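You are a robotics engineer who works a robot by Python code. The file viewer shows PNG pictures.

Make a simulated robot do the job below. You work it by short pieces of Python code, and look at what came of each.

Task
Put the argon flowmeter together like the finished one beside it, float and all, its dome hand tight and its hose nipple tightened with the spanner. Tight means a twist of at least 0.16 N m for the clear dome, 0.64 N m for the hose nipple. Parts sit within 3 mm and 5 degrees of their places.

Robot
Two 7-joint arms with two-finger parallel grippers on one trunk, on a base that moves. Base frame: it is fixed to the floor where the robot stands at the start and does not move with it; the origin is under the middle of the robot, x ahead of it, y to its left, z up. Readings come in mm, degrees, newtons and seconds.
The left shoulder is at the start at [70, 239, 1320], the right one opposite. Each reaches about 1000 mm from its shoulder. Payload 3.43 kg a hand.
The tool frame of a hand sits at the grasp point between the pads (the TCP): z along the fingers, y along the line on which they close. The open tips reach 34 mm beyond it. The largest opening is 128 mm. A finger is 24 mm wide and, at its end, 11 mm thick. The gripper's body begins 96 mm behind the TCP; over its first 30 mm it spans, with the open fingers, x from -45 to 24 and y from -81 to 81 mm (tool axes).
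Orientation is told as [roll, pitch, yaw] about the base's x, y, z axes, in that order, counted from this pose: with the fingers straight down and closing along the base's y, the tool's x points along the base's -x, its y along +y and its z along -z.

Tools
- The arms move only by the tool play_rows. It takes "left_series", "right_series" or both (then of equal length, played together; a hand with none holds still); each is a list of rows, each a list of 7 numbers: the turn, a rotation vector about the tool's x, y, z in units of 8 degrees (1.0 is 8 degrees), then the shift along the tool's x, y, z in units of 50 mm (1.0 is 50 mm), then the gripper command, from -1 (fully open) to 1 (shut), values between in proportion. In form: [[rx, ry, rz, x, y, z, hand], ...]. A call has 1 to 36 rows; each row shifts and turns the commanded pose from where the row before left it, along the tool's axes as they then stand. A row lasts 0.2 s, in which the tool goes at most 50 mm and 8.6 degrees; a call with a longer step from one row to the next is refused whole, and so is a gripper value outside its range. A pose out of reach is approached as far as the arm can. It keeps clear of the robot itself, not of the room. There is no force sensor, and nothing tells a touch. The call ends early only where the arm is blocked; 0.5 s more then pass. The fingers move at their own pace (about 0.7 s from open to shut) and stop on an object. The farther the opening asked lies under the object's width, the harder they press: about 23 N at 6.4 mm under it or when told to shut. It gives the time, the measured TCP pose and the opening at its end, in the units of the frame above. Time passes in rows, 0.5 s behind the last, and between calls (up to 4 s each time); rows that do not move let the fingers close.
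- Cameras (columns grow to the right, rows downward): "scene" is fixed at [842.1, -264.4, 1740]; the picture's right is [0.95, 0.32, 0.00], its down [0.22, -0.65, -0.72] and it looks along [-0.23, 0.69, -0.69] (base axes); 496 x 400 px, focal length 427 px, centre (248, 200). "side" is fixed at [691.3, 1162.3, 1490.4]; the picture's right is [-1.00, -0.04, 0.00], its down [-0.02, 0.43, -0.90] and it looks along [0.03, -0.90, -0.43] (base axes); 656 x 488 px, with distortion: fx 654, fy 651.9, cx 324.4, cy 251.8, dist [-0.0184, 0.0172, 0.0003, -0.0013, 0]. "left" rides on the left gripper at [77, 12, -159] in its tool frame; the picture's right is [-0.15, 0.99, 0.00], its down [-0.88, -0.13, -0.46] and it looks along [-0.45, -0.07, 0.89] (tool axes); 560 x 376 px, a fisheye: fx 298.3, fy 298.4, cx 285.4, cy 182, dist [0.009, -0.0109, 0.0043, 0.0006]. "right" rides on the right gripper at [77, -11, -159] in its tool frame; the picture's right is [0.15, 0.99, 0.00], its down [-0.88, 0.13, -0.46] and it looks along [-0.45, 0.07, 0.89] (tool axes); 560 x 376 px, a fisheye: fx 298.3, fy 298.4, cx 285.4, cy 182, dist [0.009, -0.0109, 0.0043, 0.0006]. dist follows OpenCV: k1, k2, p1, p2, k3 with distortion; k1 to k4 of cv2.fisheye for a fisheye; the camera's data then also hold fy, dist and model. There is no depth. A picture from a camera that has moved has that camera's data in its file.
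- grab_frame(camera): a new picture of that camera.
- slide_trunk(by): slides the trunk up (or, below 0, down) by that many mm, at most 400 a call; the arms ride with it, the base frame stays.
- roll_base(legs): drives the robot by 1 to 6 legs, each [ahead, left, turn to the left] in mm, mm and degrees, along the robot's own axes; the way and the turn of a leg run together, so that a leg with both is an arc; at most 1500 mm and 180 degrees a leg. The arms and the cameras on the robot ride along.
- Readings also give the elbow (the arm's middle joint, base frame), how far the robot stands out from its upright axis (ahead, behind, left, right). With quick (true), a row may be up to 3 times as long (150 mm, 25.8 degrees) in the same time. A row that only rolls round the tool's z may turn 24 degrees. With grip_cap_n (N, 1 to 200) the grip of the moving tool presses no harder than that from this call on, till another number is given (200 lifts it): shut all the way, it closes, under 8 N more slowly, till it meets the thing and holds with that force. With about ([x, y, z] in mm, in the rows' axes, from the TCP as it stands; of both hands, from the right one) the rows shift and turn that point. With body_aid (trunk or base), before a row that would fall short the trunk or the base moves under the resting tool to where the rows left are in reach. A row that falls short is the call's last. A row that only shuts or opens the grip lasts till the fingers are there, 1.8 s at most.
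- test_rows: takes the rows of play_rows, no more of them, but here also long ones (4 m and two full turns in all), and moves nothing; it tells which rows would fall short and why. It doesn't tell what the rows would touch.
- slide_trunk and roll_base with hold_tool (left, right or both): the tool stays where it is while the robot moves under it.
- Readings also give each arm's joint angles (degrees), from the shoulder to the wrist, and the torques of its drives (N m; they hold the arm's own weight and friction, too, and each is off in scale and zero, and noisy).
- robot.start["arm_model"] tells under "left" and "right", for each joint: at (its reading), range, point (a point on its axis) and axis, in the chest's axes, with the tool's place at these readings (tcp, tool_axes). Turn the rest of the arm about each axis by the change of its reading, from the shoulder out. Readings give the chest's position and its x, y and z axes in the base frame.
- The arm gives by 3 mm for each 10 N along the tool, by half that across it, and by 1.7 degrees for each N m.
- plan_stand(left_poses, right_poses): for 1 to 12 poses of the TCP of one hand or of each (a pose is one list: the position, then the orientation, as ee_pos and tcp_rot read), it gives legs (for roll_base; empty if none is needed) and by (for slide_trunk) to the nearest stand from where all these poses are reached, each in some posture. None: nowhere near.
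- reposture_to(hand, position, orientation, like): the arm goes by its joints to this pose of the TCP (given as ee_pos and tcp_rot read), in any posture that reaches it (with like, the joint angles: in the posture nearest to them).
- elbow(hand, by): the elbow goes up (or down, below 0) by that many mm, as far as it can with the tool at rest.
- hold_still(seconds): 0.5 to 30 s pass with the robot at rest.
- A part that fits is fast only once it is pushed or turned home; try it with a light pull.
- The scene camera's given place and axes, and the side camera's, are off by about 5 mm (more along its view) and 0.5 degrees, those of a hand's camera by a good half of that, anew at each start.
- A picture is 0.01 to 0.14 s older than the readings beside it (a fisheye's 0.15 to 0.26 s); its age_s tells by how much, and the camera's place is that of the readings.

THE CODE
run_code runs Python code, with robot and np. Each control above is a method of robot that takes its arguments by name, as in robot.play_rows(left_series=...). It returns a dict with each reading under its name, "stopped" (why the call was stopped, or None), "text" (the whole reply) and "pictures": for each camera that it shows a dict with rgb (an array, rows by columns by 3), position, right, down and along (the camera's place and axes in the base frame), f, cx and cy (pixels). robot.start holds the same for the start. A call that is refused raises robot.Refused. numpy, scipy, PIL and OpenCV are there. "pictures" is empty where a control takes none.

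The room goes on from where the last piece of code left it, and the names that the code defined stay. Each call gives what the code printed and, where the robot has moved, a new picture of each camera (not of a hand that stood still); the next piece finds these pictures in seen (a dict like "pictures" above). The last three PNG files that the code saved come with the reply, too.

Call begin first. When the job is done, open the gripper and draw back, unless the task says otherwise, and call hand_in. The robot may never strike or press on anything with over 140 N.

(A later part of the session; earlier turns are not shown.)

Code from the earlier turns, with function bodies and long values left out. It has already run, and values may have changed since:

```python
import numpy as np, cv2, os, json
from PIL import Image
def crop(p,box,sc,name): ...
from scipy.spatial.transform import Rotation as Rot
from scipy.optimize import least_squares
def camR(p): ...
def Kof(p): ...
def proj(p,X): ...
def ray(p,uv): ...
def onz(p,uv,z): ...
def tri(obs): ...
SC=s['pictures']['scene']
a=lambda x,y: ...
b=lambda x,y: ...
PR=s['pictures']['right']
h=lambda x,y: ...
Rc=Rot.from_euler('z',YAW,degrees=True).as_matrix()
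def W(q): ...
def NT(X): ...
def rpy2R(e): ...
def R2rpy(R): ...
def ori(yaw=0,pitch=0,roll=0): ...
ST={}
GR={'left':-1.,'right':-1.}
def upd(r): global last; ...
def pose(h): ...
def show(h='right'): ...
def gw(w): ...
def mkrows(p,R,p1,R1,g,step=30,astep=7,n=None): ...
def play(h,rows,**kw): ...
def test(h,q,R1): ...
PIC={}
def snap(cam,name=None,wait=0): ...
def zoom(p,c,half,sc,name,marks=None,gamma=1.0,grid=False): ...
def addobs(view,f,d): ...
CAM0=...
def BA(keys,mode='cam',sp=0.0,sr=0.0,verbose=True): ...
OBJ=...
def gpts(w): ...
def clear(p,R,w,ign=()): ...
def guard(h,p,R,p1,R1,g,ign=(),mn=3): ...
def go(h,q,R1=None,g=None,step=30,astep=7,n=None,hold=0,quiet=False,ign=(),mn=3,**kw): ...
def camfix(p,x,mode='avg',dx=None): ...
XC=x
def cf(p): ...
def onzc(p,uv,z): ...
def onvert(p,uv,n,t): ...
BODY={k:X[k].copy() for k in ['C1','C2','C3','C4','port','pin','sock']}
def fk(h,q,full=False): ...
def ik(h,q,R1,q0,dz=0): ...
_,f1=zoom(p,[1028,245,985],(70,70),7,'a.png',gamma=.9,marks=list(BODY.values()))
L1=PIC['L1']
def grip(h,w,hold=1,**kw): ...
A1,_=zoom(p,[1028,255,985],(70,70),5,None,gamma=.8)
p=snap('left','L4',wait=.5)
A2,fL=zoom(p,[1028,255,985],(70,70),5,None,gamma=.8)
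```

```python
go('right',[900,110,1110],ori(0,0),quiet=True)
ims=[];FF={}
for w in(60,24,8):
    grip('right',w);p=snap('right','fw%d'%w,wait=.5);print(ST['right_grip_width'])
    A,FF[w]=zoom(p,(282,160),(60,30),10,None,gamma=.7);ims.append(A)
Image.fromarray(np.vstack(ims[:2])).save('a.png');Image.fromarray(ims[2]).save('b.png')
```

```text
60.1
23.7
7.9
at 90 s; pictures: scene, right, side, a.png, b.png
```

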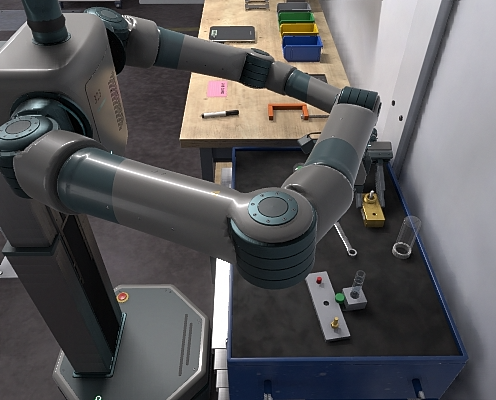

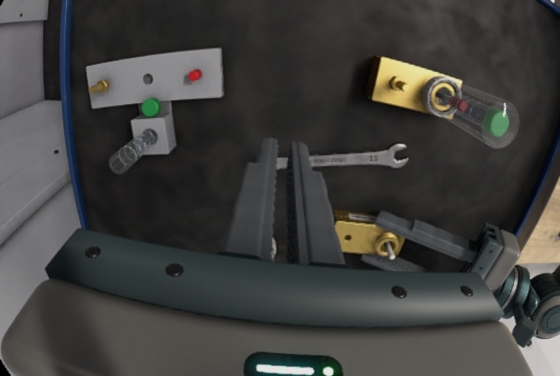

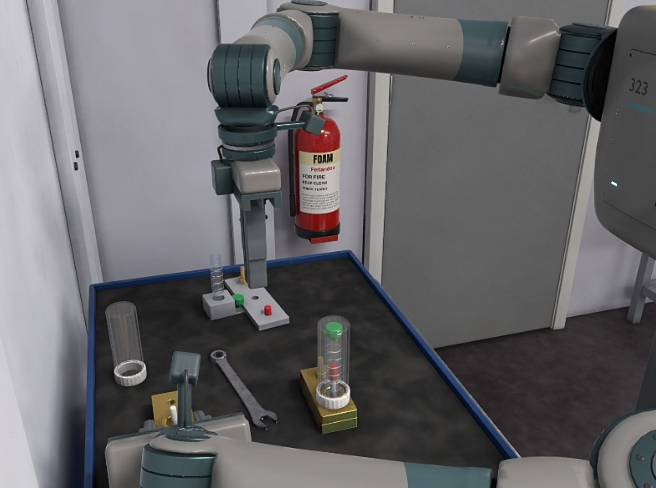

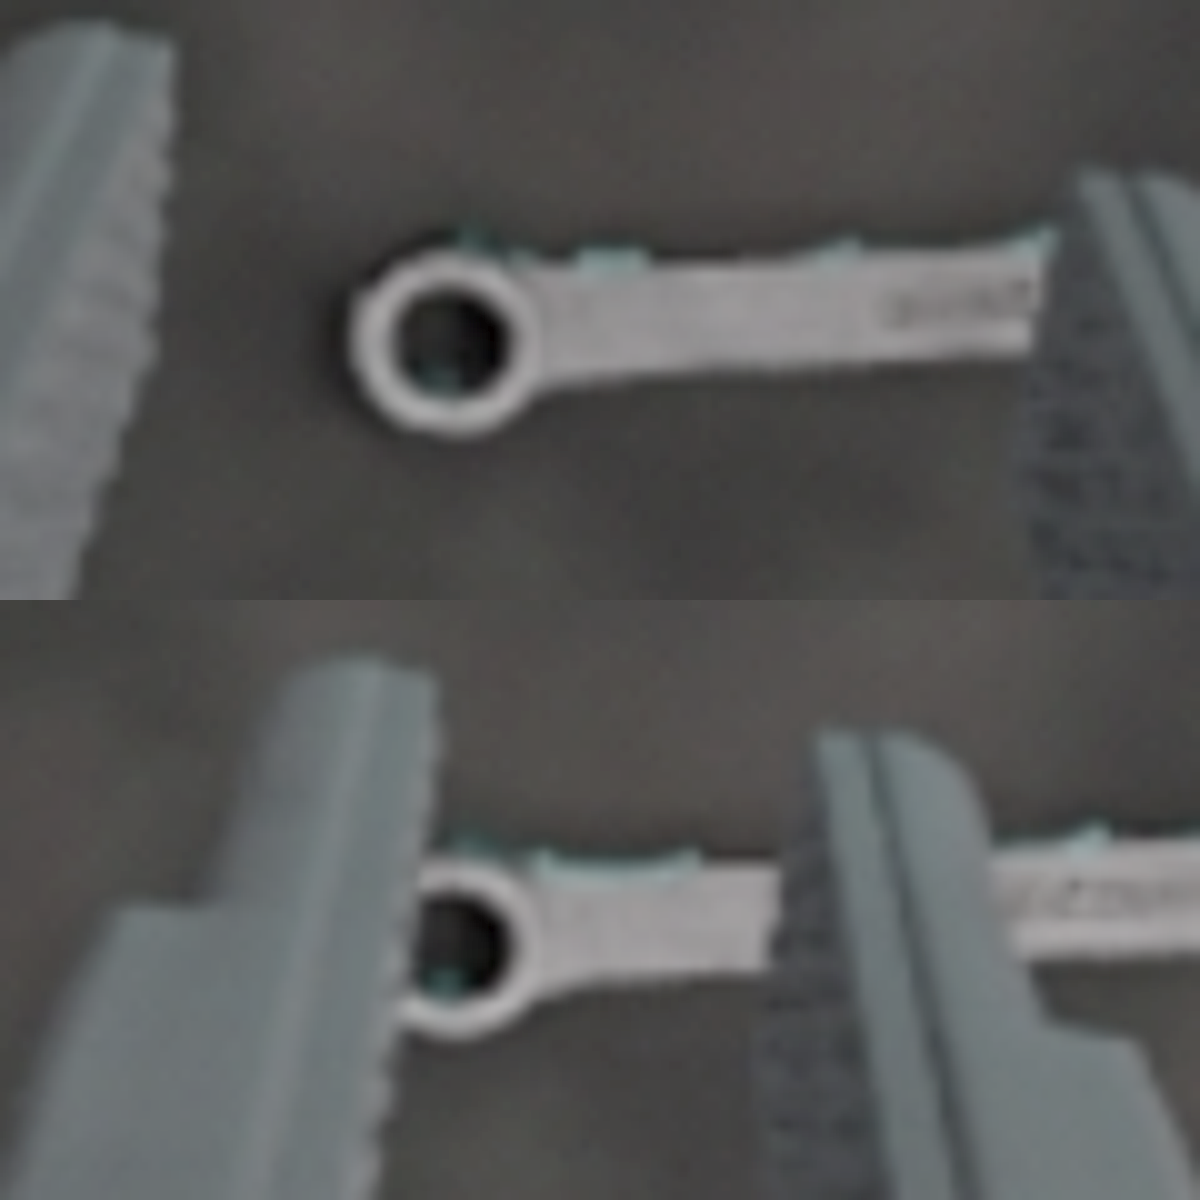

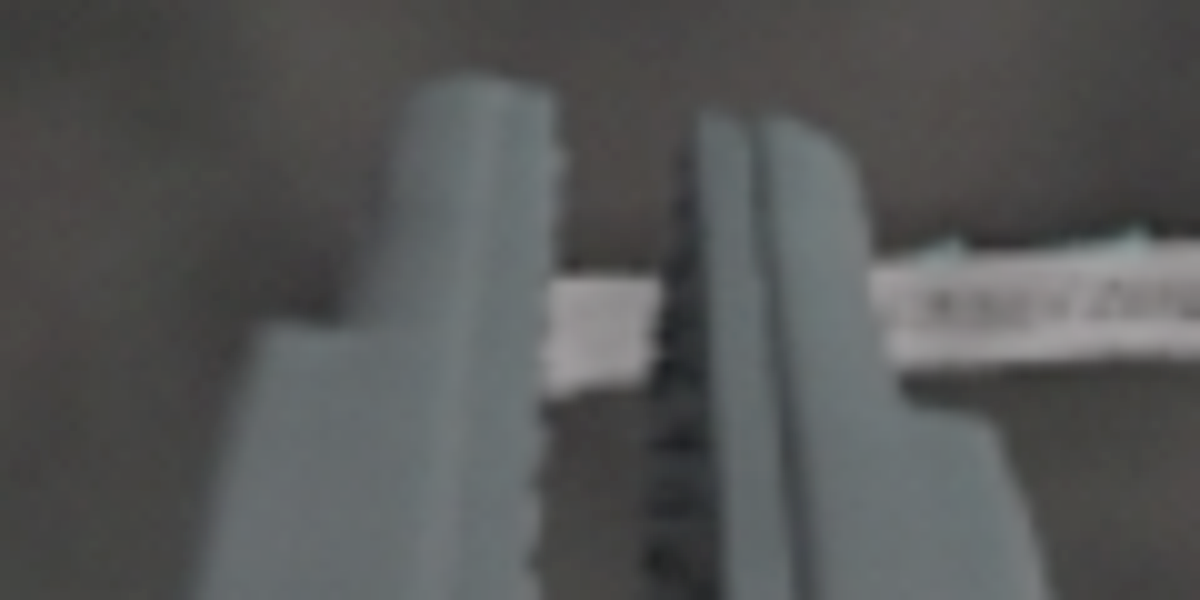

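```python
def toolcam(x):
    q={k:PIC['sp1'][k] for k in('f','fy','cx','cy','dist','model')}
    Rm=camR(dict(right=CAM0['right'][1][:,0],down=CAM0['right'][1][:,1],along=CAM0['right'][1][:,2]))
    q['position']=CAM0['right'][0]+Rm@x[:3];q['right'],q['down'],q['along']=(Rm@Rot.from_rotvec(np.radians(x[3:6])).as_matrix()).T
    return q
z1=lambda x,y:(155+(x+.5)/8-.5,110+(y+.5)/8-.5);z2=lambda x,y:(350+(x-480+.5)/8-.5,135+(y+.5)/8-.5)
tips=[(1,-64,z1(289,147)),(-1,-64,z1(282,402)),(1,64,z2(692,159)),(-1,64,z2(622,387)),(1,-30,FF[60](177,41)),(-1,-30,FF[60](157,345)),(1,30,FF[60](1077,171)),(1,-11.9,FF[24](438,76)),(1,11.9,FF[24](813,131)),(1,-4,FF[8](556,89)),(1,4,FF[8](698,108))]
TC=toolcam(XC);print(TC['position'])
def rs(v): return np.concatenate([proj(TC,[v[0]+sx*v[3],v[1]+y+np.sign(y)*v[4],v[2]])[0]-np.array(uv) for sx,y,uv in tips])
o=least_squares(rs,[0,0,34,12,0]);print(o.x,o.fun.round(1))
grip('right',26)
go('right',[884,-86,1110],ori(0,0),quiet=True)
go('right',[884,-87,1050],ori(0,0),hold=1)
p=snap('right','nip1',wait=.5);_,f1=zoom(p,[884,-70,985],(70,50),9,'a.png',gamma=.9)
```

```text
[  75.55   -8.91 -158.24]
[-0.26  0.63 31.58 11.55  0.74] [-0.1  0.1 -0.  -0.8 -0.5 -0.6 -0.  -0.2 -0.1  0.1 -0.9  0.9  0.  -0.3  0.5  0.1  0.3 -0.2  0.4  0.4  0.2  0.4]
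right t 94.2 nt [ 884.25  -87.11 1050.6 ] rpy [-0.2   0.2   0.04] w 25.8 q [91.1, 54.8, -95.8, 103.1, -90.8, 85.2, -131.8] tau [24.2, -1.48, 10.16, 0.1, -0.09, -0.1, -0.19]
  clear 13.6 nip
a.png origin 237 91 scale 9
at 95 s; pictures: scene, right, side, a.png
```

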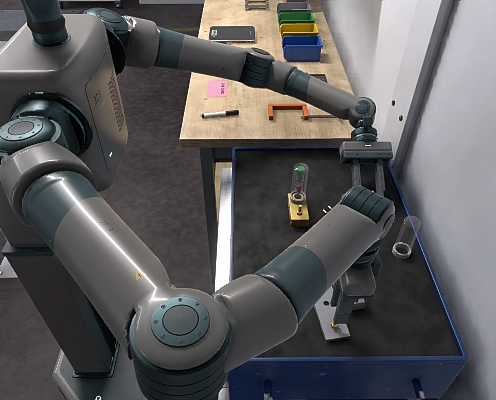

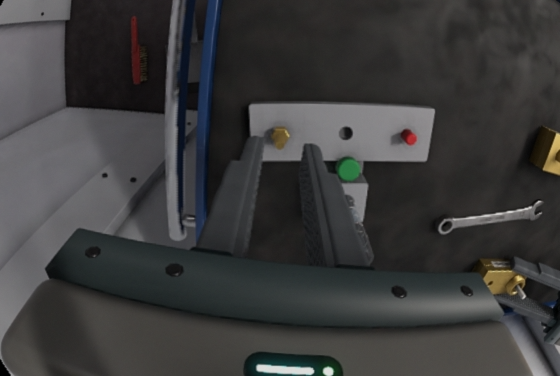

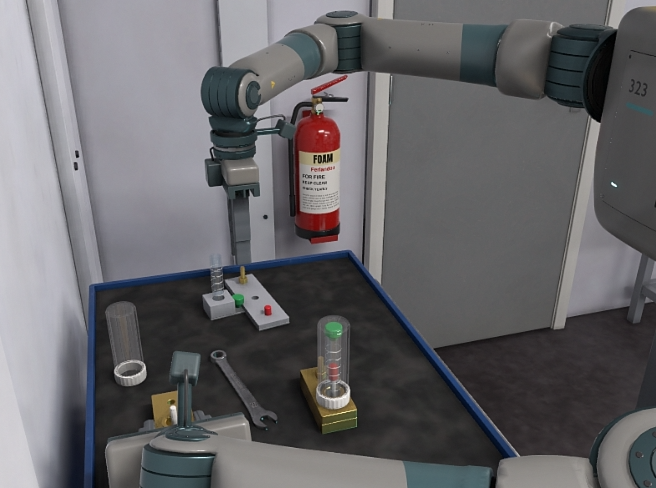

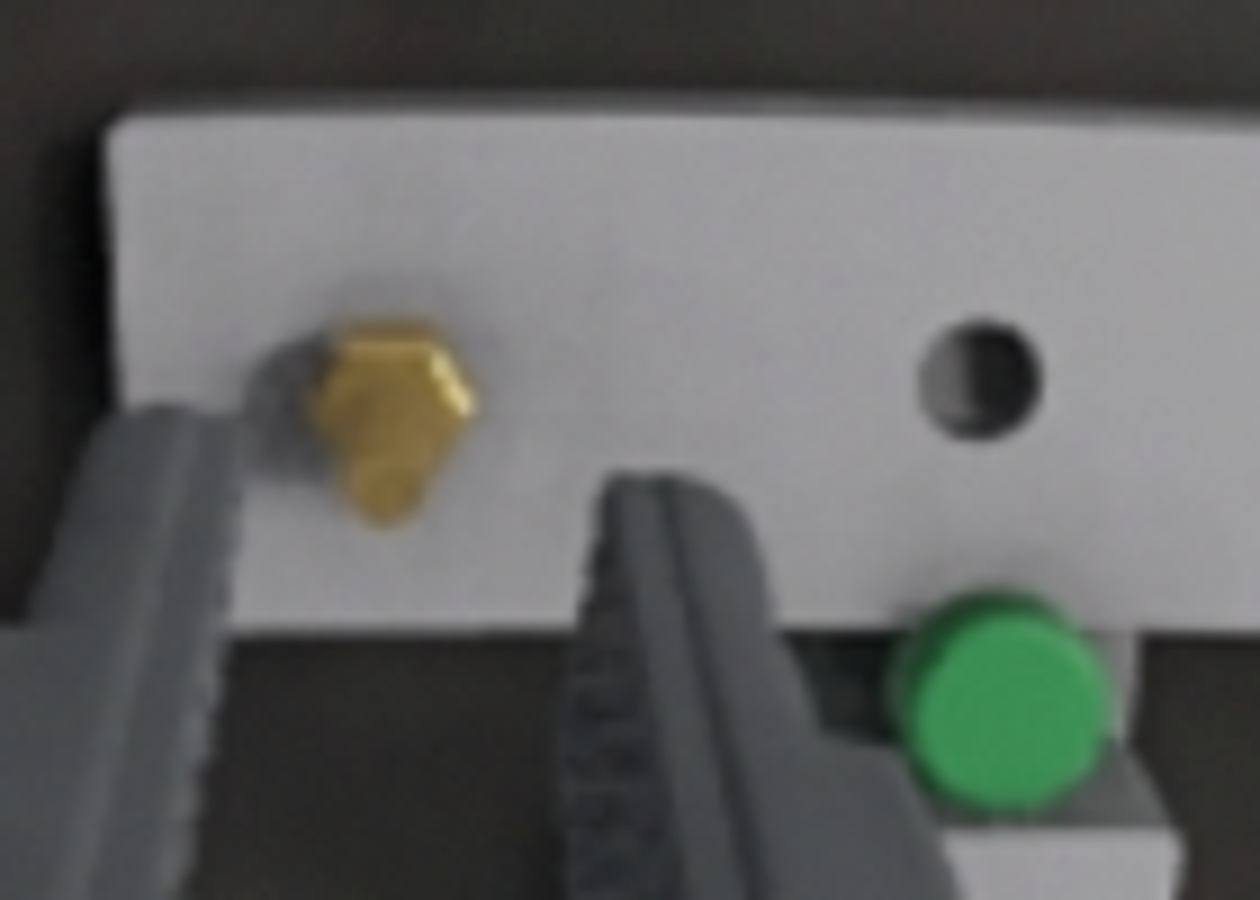

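```python
PADC=np.array([-0.2,0.6,0])
def toolpt(uv,zt):  # point in tool frame (pad-centred) at tool depth zt
    d=ray(TC,uv);return TC['position']+d*(zt-TC['position'][2])/d[2]-PADC
def rel(h,d,yaw=0,g=None,step=10,astep=7,hold=1,about=None,n=None,quiet=False,**kw):
    # relative move from the commanded pose: d in cabinet axes, yaw about the vertical
    p,R=pose(h)
    if g is None: g=GR[h]
    R1=Rot.from_euler('z',yaw,degrees=True).as_matrix()@R
    rows=mkrows(p,R,p+W(d),R1,g,step,astep,n)+[[0,0,0,0,0,0,g]]*hold
    if about is not None: kw['about']=[float(v) for v in about]
    r=play(h,rows,**kw)
    if not quiet: show(h)
    return r
c=cf(PIC['nip1'])
print(onzc(c,f1(384,490),1001.3),onzc(c,f1(394,407),979),onzc(c,f1(981,379),971.4),onzc(c,f1(1008,711),981.5))
print(toolpt(f1(384,490),1050.3-1001.3),toolpt(f1(394,407),1050.3-979))
print('hex corners',onzc(c,f1(310,410),979),onzc(c,f1(478,405),979),'barb',onzc(c,f1(344,490),1001),onzc(c,f1(424,490),1001))
```

```text
[ 885.11  -89.19 1001.3 ] [885.1  -88.74 979.  ] [876.2  -34.83 971.4 ] [904.92 -27.44 981.5 ]
[ 1.   -2.41 49.  ] [ 0.95 -1.88 71.3 ]
hex corners [886.47 -96.17 979.  ] [883.8  -81.32 979.  ] barb [ 885.69  -92.43 1001.  ] [ 884.73  -85.93 1001.  ]
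at 95 s; pictures: none, as the robot has not moved
```

```python
rel('right',[-0.7,-2.1,0],g=gw(22),quiet=True)
rel('right',[0,0,-34],step=8)
p=snap('right','nip2',wait=.5);A1,f1=zoom(p,(284,160),(45,45),10,'a.png',gamma=.9)
p=snap('side','sd3');zoom(p,(243,270),(30,30),10,'b.png')
```

```text
right t 96.9 nt [ 882.7   -90.27 1016.4 ] rpy [-0.3   0.2   0.04] w 21.8 q [87.3, 54.7, -96.7, 102.1, -93.8, 81.8, -132.2] tau [23.19, -0.11, 10.35, 0.45, -0.04, -0.24, -0.26]
a.png origin 239 115 scale 10
b.png origin 213 240 scale 10
at 97 s; pictures: scene, right, side, a.png, b.png
```

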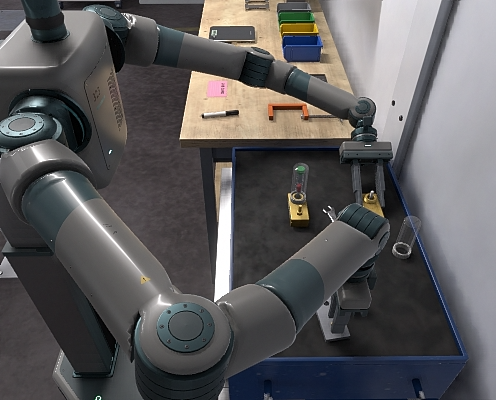

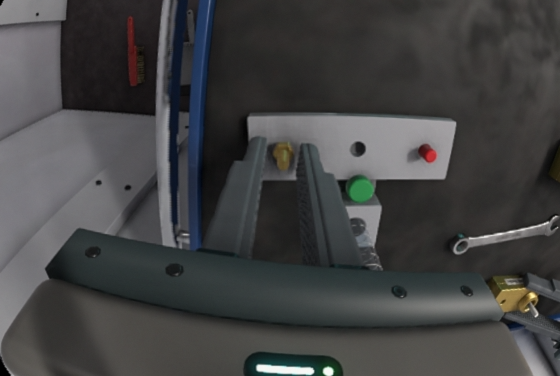

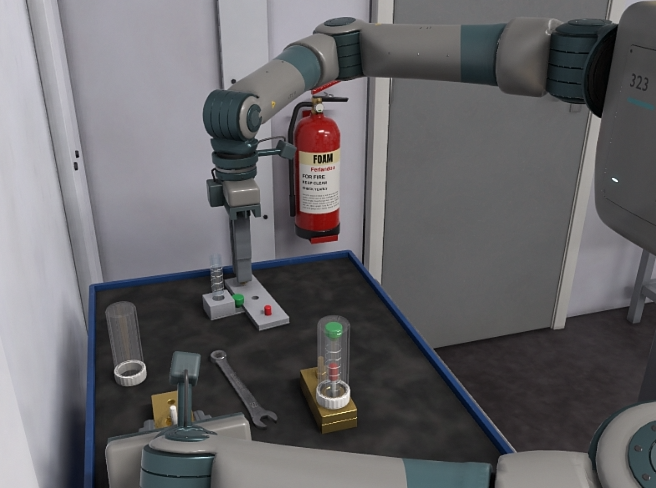

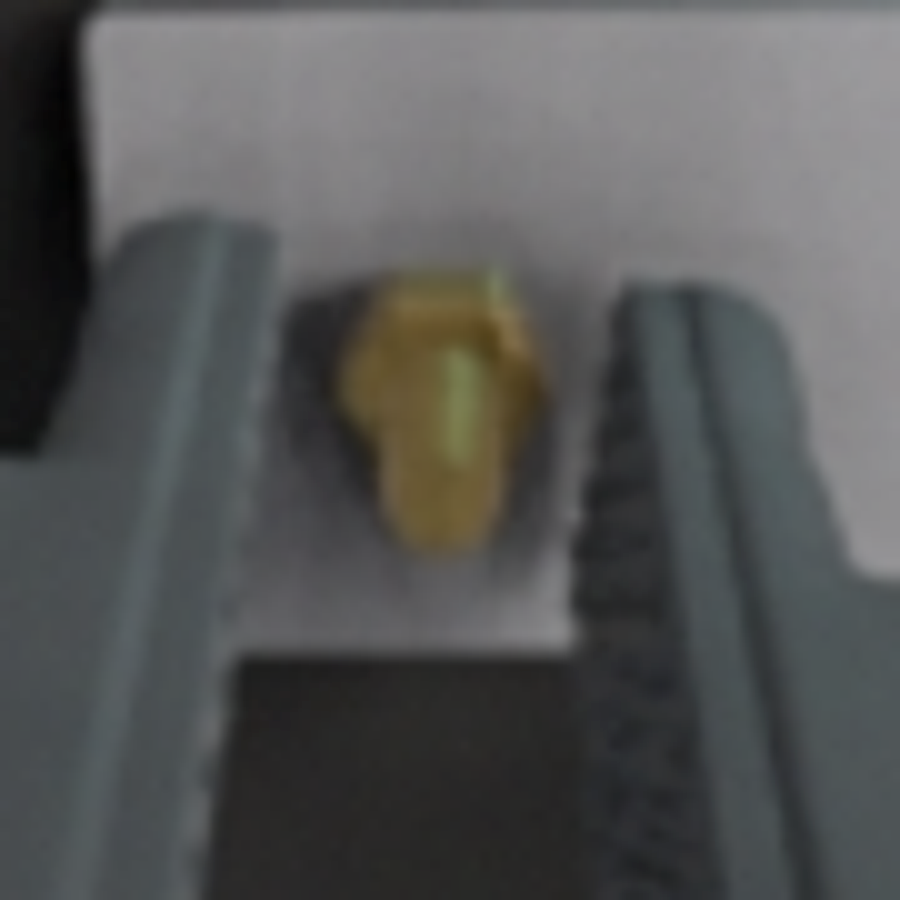

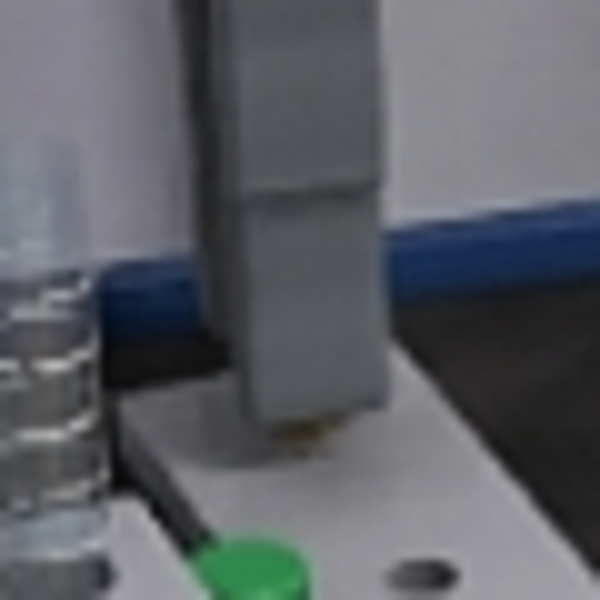

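```python
a1=toolpt(f1(443,503),1016.2-1001.3);a2=toolpt(f1(443,385),1016.2-979);print(a1,a2)
m=(a1+a2)/2
if abs(m[0])<2.5 and abs(m[1])<2.5:
    rel('right',[-m[0],m[1],0],quiet=True)
    grip('right',None,grip_cap_n=7);show();grip('right',None,grip_cap_n=200);show()
    p=snap('right','nip3');A1,f1=zoom(p,(284,160),(35,35),10,None,gamma=.9)
    rel('right',[0,0,15],step=4,quiet=True,hold=0);rel('right',[0,0,45],step=15)
    p=snap('right','nip4',wait=.5);A2,f2=zoom(p,(284,160),(35,35),10,None,gamma=.9)
    Image.fromarray(np.hstack([A1,A2])).save('a.png')
    p=snap('side','sd3');zoom(p,(243,250),(30,40),10,'b.png')
```

```text
[ 0.4   0.56 14.9 ] [-0.33  0.55 37.2 ]
right t 99.5 nt [ 884.06  -88.53 1016.3 ] rpy [-0.1   0.3   0.04] w 6.6 q [87.2, 54.6, -96.7, 102.0, -93.6, 81.8, -132.2] tau [23.19, -0.15, 10.57, 0.04, 0.0, -0.23, -0.32]
right t 100.0 nt [ 884.34  -88.94 1016.3 ] rpy [-0.1   0.3   0.04] w 6.6 q [87.2, 54.6, -96.6, 101.9, -93.6, 81.8, -132.4] tau [22.93, 0.7, 9.85, 0.49, -0.06, -0.13, -0.29]
right t 102.6 nt [ 884.92  -90.32 1076.8 ] rpy [-0.3   0.3  -0.06] w 6.6 q [91.8, 55.2, -93.9, 102.9, -89.7, 87.6, -132.4] tau [23.75, -2.21, 11.15, -0.37, 0.09, -0.11, -0.33]
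b.png origin 213 210 scale 10
at 103 s; pictures: scene, right, side, a.png, b.png
```

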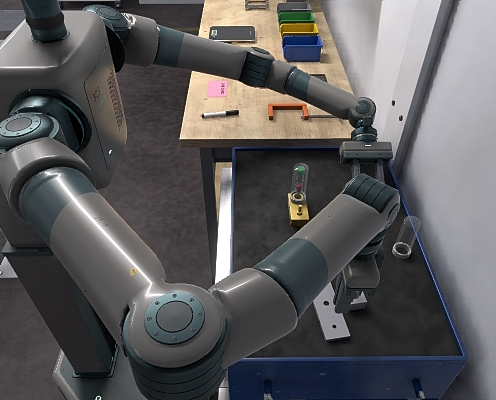

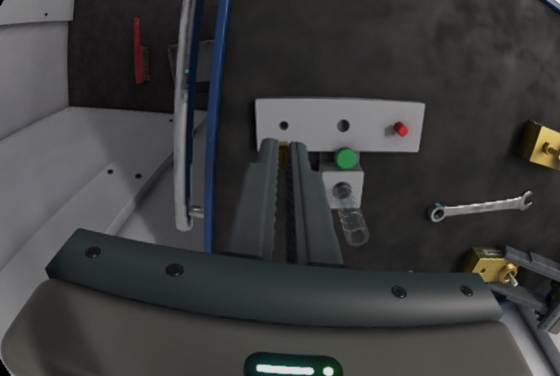

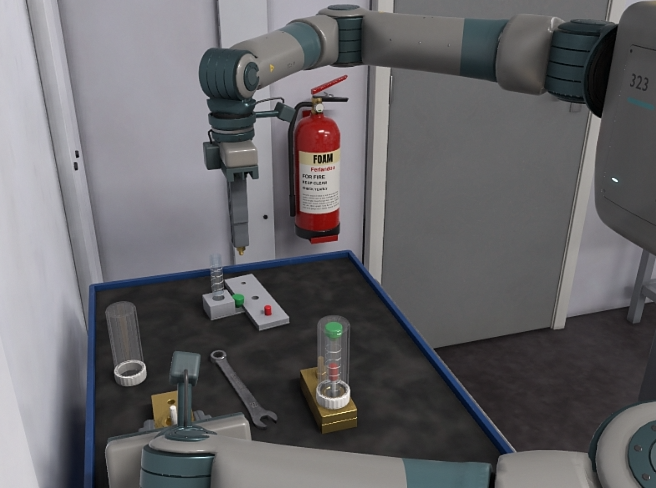

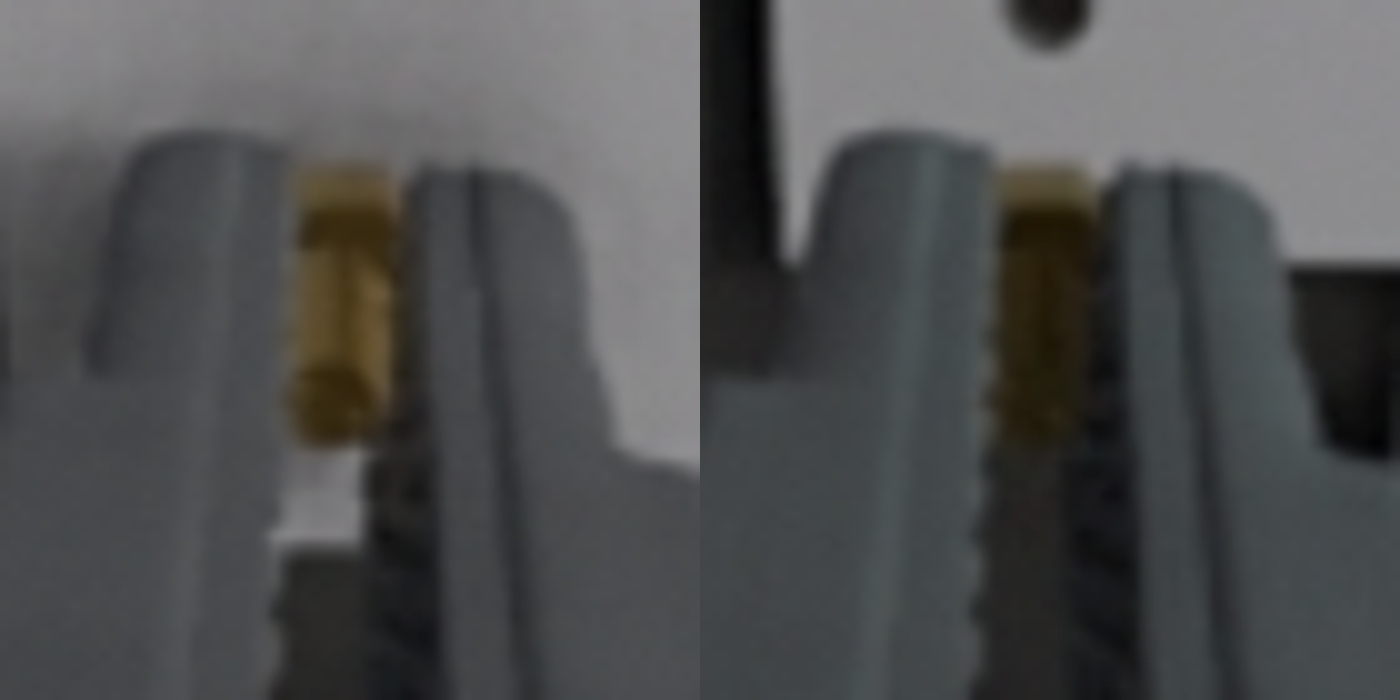

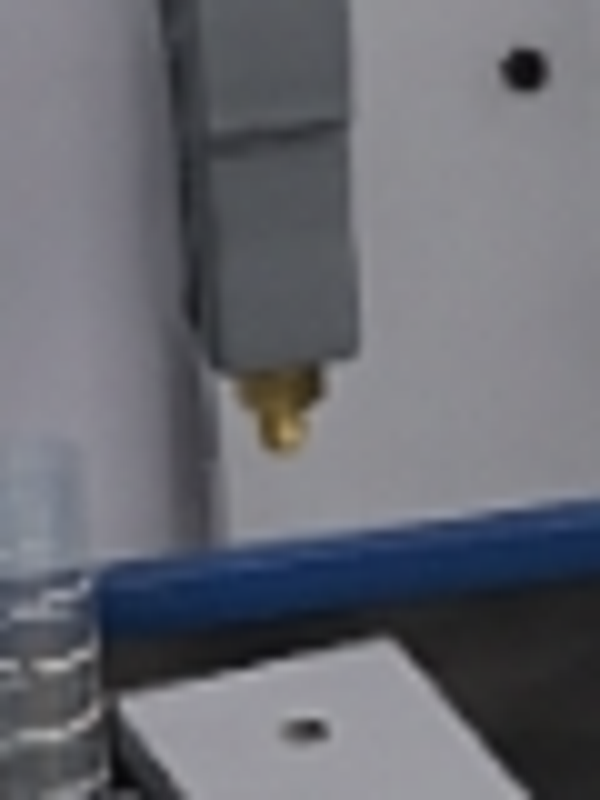

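```python
del OBJ['nip']
go('right',[884,-89,1140],ori(0,0),quiet=True)
go('right',[1000,190,1120],ori(0,0),quiet=True)
go('right',[1028,211,1055],ori(0,0),hold=1,step=15)
p=snap('right','n5',wait=.5);_,f1=zoom(p,[1028,236,988],(85,45),8,'a.png',gamma=.9)
p=snap('left','n5L');_,f2=zoom(p,(283,135),(50,75),8,'b.png',gamma=.9)
```

```text
right t 108.4 nt [1027.98  210.87 1055.4 ] rpy [ 0.1  -0.2  -0.16] w 6.6 q [89.0, 11.0, -93.2, 62.4, -89.6, 86.2, -128.6] tau [32.23, -1.34, 8.97, 0.44, -0.06, -0.27, -0.18]
  clear 30.2 boss
a.png origin 229 98 scale 8
b.png origin 233 60 scale 8
at 109 s; pictures: scene, right, side, a.png, b.png
```

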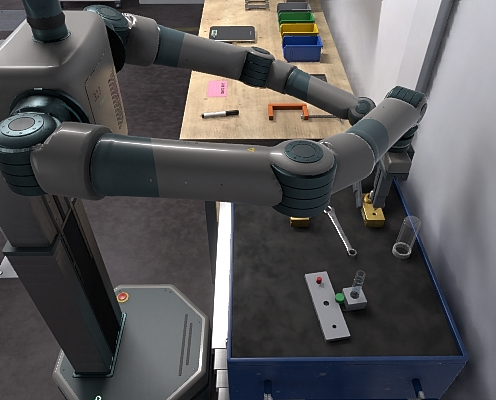

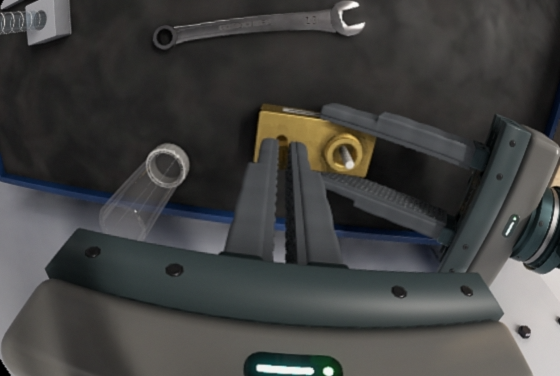

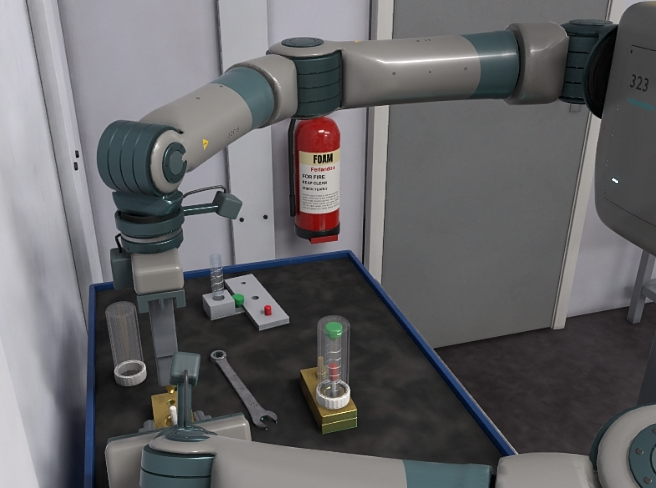

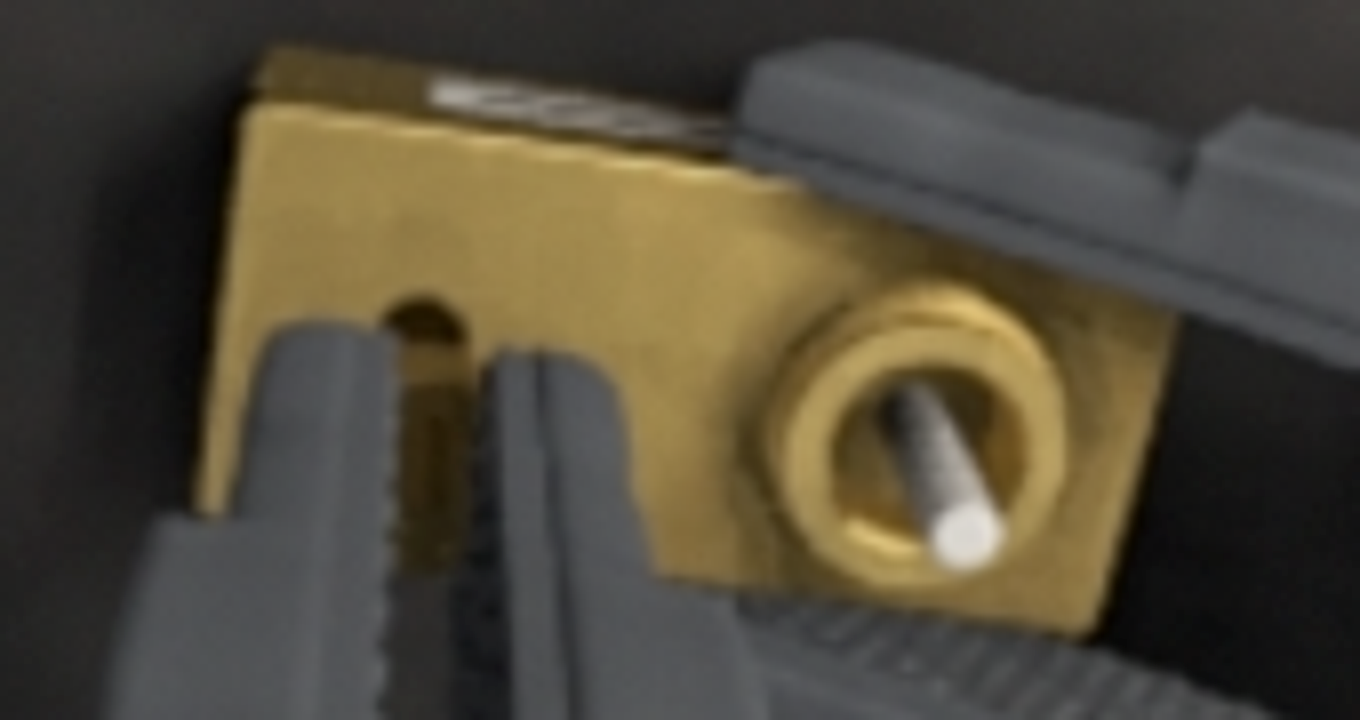

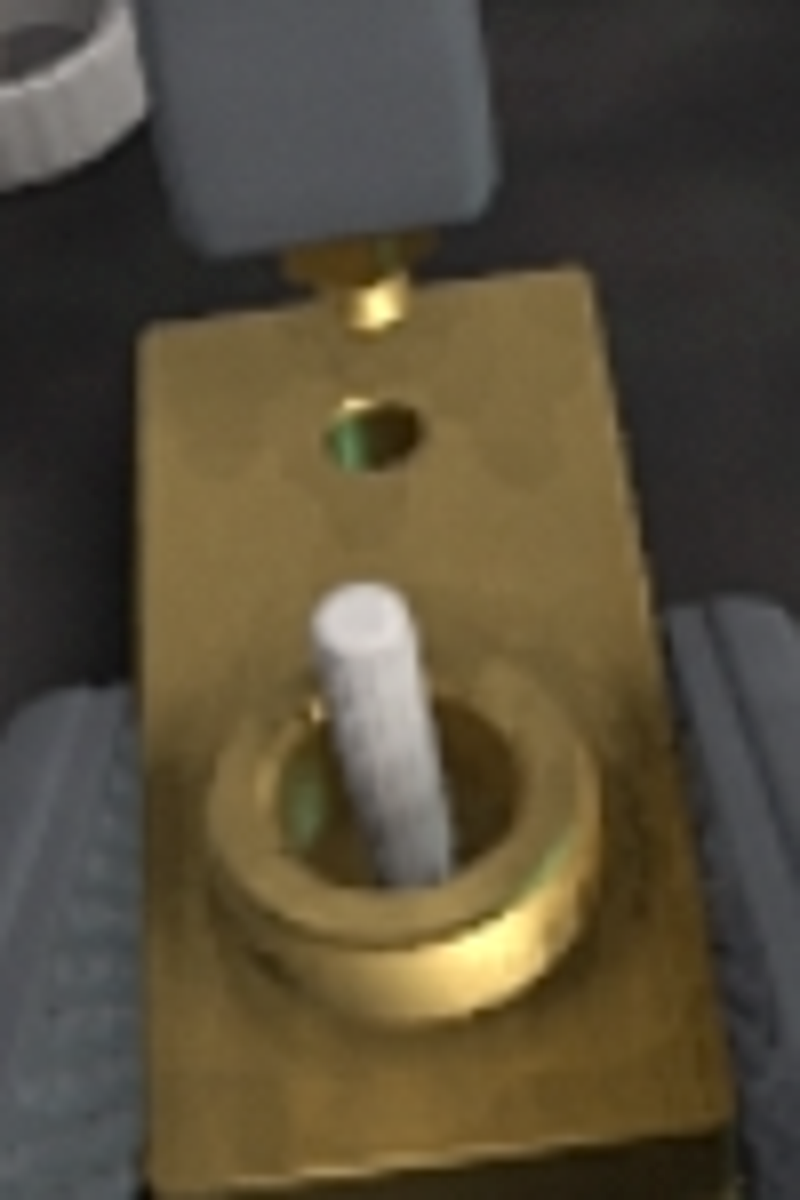

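```python
BM=dict(C1=[1005.6,288.3,987.5],C2=[1050.4,288.3,987.5],C3=[1050.4,192.2,987.5],C4=[1005.6,192.2,987.5],port=[1028,212.2,987.5],sock=[1028,262.2,1000.1],pin=[1028,262.2,1018.6])
def pnp(c,f,d,sp=2.,sr=(.15,.15,.7),M=None):
    M=M or BM
    Xs=np.array([W(M[k]) for k in d]);uv=np.array([f(*v) for v in d.values()]);c0=Xs.mean(0)
    def mk(z):
        q=dict(c);dR=Rot.from_rotvec(np.radians(W(z[3:]))).as_matrix()
        q['position']=c0+dR@(c['position']-c0)+W(z[:3]);q['right'],q['down'],q['along']=(dR@camR(c)).T;return q
    o=least_squares(lambda z:np.r_[((proj(mk(z),Xs)-uv)/.3).ravel(),z[:3]/sp,z[3:]/np.array(sr)],np.zeros(6))
    print('pnp',o.x,'res',(o.fun[:-6]*.3).round(1));return mk(o.x)
def tool_from_cam(c):
    R=camR(c)@camR(TC).T;P=c['position']-R@TC['position'];return P,R
cR=pnp(cf(PIC['n5']),f1,dict(C4=(246,102),C2=(1098,640),pin=(967,536),sock=(930,455),port=(425,341)))
P,R=tool_from_cam(cR);print('stub by right cam',NT(P+R@(PADC+[0,0,54])),R2rpy(Rc.T@R))
cL=pnp(PIC['n5L'],f2,dict(C3=(138,325),C4=(591,261),C1=(736,1128),C2=(147,1196),port=(374,435),pin=(364,620),sock=(399,786)),sp=3,sr=(.5,.5,.7))
print('stub by left cam',onzc(cL,f2(372,300),1001.5),onzc(cL,f2(372,300),1003.5))
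d=NT(ray(cL,f2(372,300)));print(d)
P1,R1=tool_from_cam(cR)
zoom(cL,(283,105),(30,35),12,'a.png',marks=[NT(P1+R1@(PADC+[x,y,z])) for x,y,z in[(0,0,54),(0,4,54),(4,0,54),(-4,0,54),(0,6.5,45),(12,14.3,32),(-12,14.3,32)]]+[[1028,212.2,987.5]])
```

```text
pnp [-1.9   0.28 -1.01 -0.09 -0.01 -0.43] res [ 0.2 -0.2 -0.4 -0.3  0.3 -0.2  0.2  0.3 -0.4  0.3]
stub by right cam [1026.51  212.87 1000.51] [ 0.04 -0.26 -0.52]
pnp [-1.46  2.14  2.32  1.03  0.71  0.09] res [ 0.2  0.1 -0.1  0.3  0.6 -0.2 -0.3  0.2  0.2 -0.2 -0.1  0.4 -0.4 -0.6]
stub by left cam [1026.38  209.34 1001.5 ] [1026.26  211.61 1003.5 ]
[ 0.04 -0.75 -0.66]
a.png origin 253 70 scale 12
at 109 s; pictures: a.png
```

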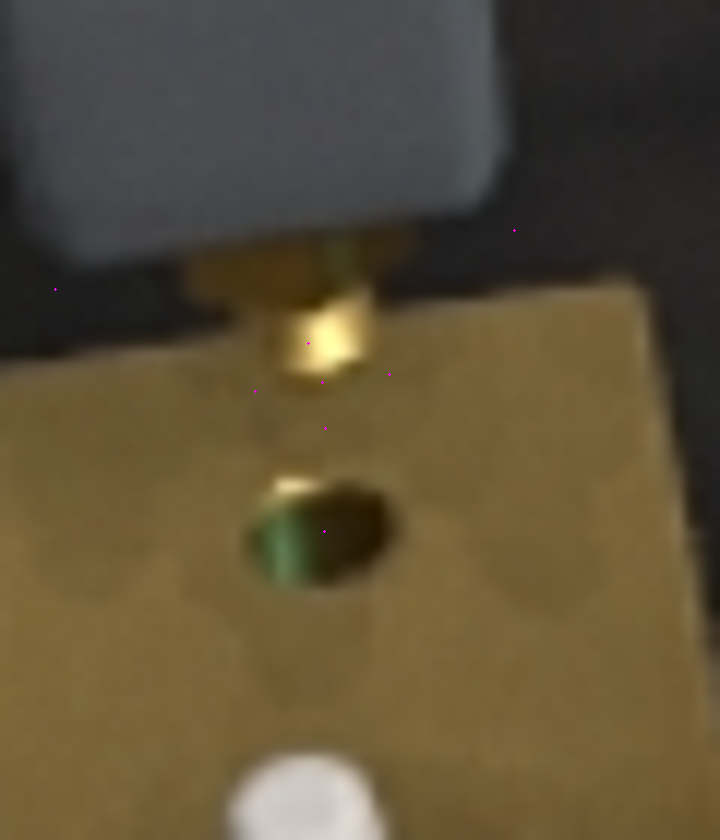

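```python
def taus(h='right',k=3):
    T=[];Ps=[]
    for i in range(k):
        upd(robot.hold_still(seconds=.5));T.append(ST[h+'_joint torques']);Ps.append(NT(ST[h+'_ee_pos']))
    return np.array(T),np.array(Ps)
rel('right',[1.6,-0.6,0],quiet=True)
rel('right',[0,0,-12],step=4)
T,Ps=taus(k=5);print(T,Ps)
p=snap('right','n6');A1,f1=zoom(p,(284,150),(30,30),12,None,gamma=.9)
p=snap('left','n6L');A2,f2=zoom(p,(283,105),(30,30),12,None,gamma=.9)
Image.fromarray(np.hstack([A1,A2])).save('a.png')
```

```text
right t 111.2 nt [1026.79  209.6  1042.3 ] rpy [ 0.   -0.2  -0.16] w 6.6 q [88.2, 11.0, -93.5, 62.1, -90.1, 85.4, -128.8] tau [32.41, -1.44, 8.76, 0.08, -0.05, -0.36, -0.3]
[[32.32 -0.92  9.09  0.03  0.09 -0.22 -0.31]
 [32.98 -1.18  9.55  0.32  0.01 -0.23 -0.24]
 [32.58 -0.93  9.04  0.11  0.   -0.2  -0.26]
 [32.44 -1.02  9.31  0.18  0.01 -0.26 -0.24]
 [32.47 -0.78  9.21  0.36  0.   -0.21 -0.31]] [[1026.92  209.66 1042.1 ]
 [1026.92  209.66 1042.2 ]
 [1026.92  209.66 1042.2 ]
 [1026.92  209.66 1042.2 ]
 [1026.92  209.66 1042.2 ]]
at 114 s; pictures: scene, right, side, a.png
```

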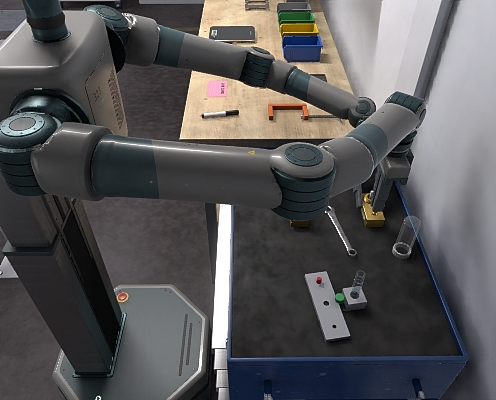

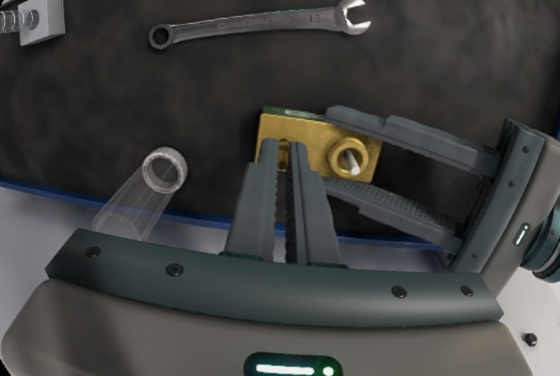

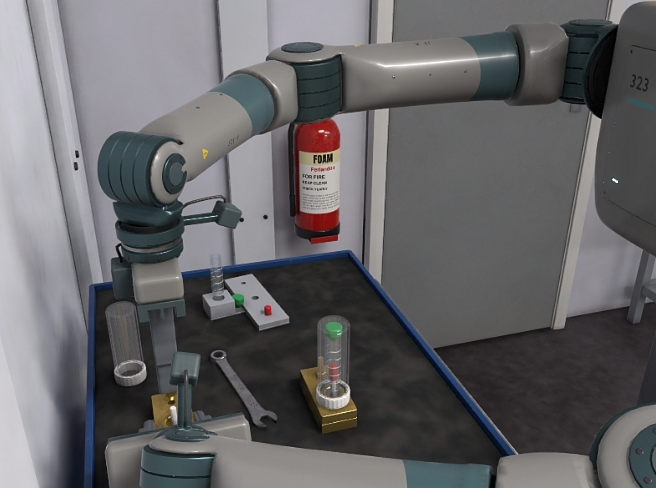

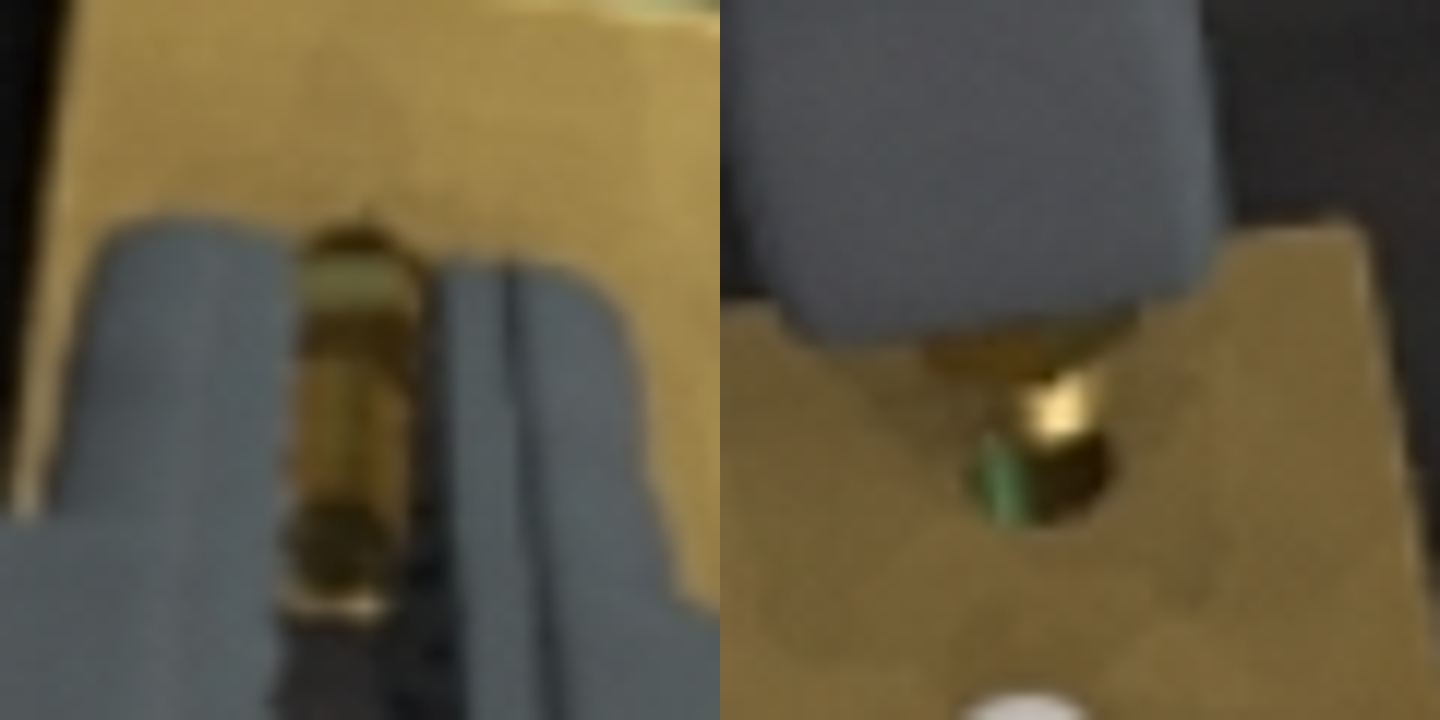

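```python
def withrgb(c,p): q=dict(c);q['rgb']=p['rgb'];return q
def circ(c,r,n=24,z=None): return [[c[0]+r*np.cos(a),c[1]+r*np.sin(a),c[2] if z is None else z] for a in np.linspace(0,2*np.pi,n,endpoint=False)]
mk=[[1028,212.2,z] for z in np.arange(987.5,1015,2)]+circ(BM['port'],5)
zoom(withrgb(cL,PIC['n6L']),(281,103),(22,22),20,'a.png',marks=mk+circ([1028,212.2,993],3.6),gamma=.7)
_,f1=zoom(PIC['n6'],(320,150),(70,45),9,'b.png',gamma=.9)
```

```text
a.png origin 259 81 scale 20
b.png origin 250 105 scale 9
at 114 s; pictures: a.png, b.png
```

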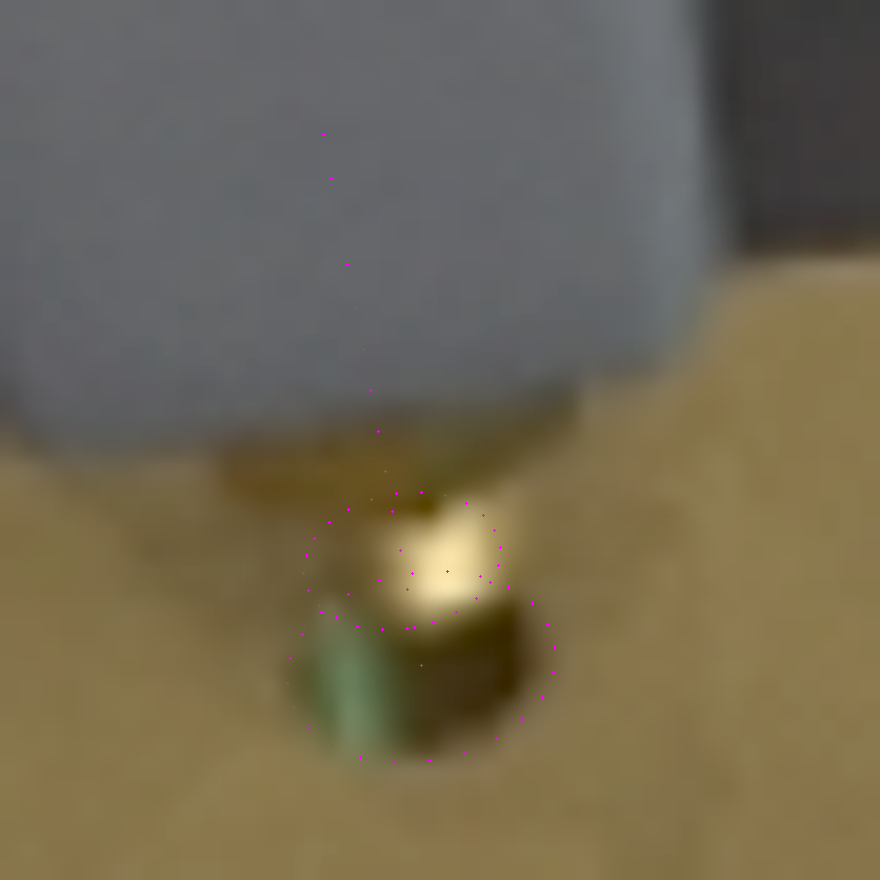

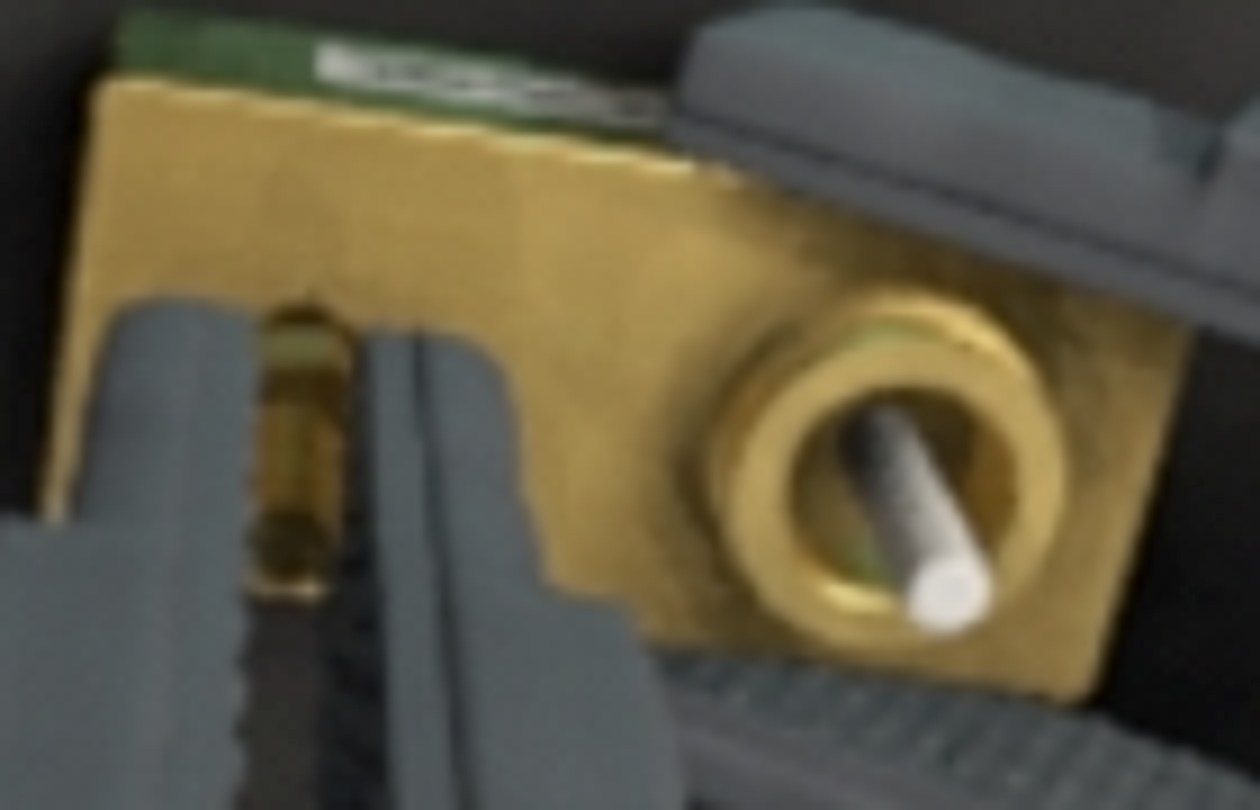

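```python
cR=pnp(cf(PIC['n6']),f1,dict(C4=(97,76),C2=(1094,707),pin=(949,594),sock=(905,492)))
P,R=tool_from_cam(cR);S=NT(P+R@(PADC+[0,0,51]));print('stub',S)
def jac(h):
    P,R,pts,axs=fk(h,ST[h+'_joint angles'],True)
    return P,np.array([np.r_[NT(np.cross(axs[i],(P-pts[i])/1000)),NT(axs[i])] for i in range(7)])
SIG=np.array([.7,.7,.5,.4,.08,.08,.05])
def wrench(h,tau,tau0,zt=45,full=False):
    # force that the tool exerts (cabinet axes) at tool depth zt, plus twist about vertical
    P,R,pts,axs=fk(h,ST[h+'_joint angles'],True);Q=P+R[:,2]*zt
    J=np.array([np.r_[NT(np.cross(axs[i],(Q-pts[i])/1000)),NT(axs[i])] for i in range(7)])
    J=J if full else J[:,[0,1,2,5]]
    return np.linalg.lstsq(J/SIG[:,None],(np.array(tau)-tau0)/SIG,rcond=None)[0]
rel('right',[0.8,np.clip(212.2-S[1],-1,1),0],quiet=True)
rel('right',[0,0,-2],quiet=True);T0=taus(k=2)[0].mean(0);ims=[]
for i in range(4):
    rel('right',[0,0,-2],quiet=True);T,Ps=taus(k=1);print(Ps[0],T[0],wrench('right',T[0],T0))
    p=snap('left');ims.append(zoom(p,(281,103),(22,22),9,None,gamma=.7)[0])
    if wrench('right',T[0],T0)[2]<-5: break
Image.fromarray(np.hstack(ims)).save('a.png')
```

```text
pnp [-0.77  0.92 -0.02 -0.09  0.   -0.44] res [-0.1 -0.1 -0.3 -0.3  0.4 -0.2 -0.   0.5]
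stub [1027.46  211.44  991.62]
[1029.18  210.66 1040.2 ] [32.81 -1.12  9.32 -0.08 -0.06 -0.22 -0.26] [ 0.43 -0.14 -0.29 -0.01]
[1028.77  210.7  1036.3 ] [32.37 -0.67  9.43  0.11  0.03 -0.19 -0.27] [ 0.12 -0.06 -0.55  0.  ]
[1028.1  210.3 1036.9] [31.04 -0.63  8.21 -0.47 -0.51 -0.29 -0.33] [ 1.82 -0.91 -3.57  0.07]
[1028.51  211.74 1035.5 ] [29.42 -0.68  7.45 -0.3  -0.38 -0.49 -0.27] [ 1.95 -0.11 -6.29  0.01]
at 120 s; pictures: scene, right, side, a.png
```

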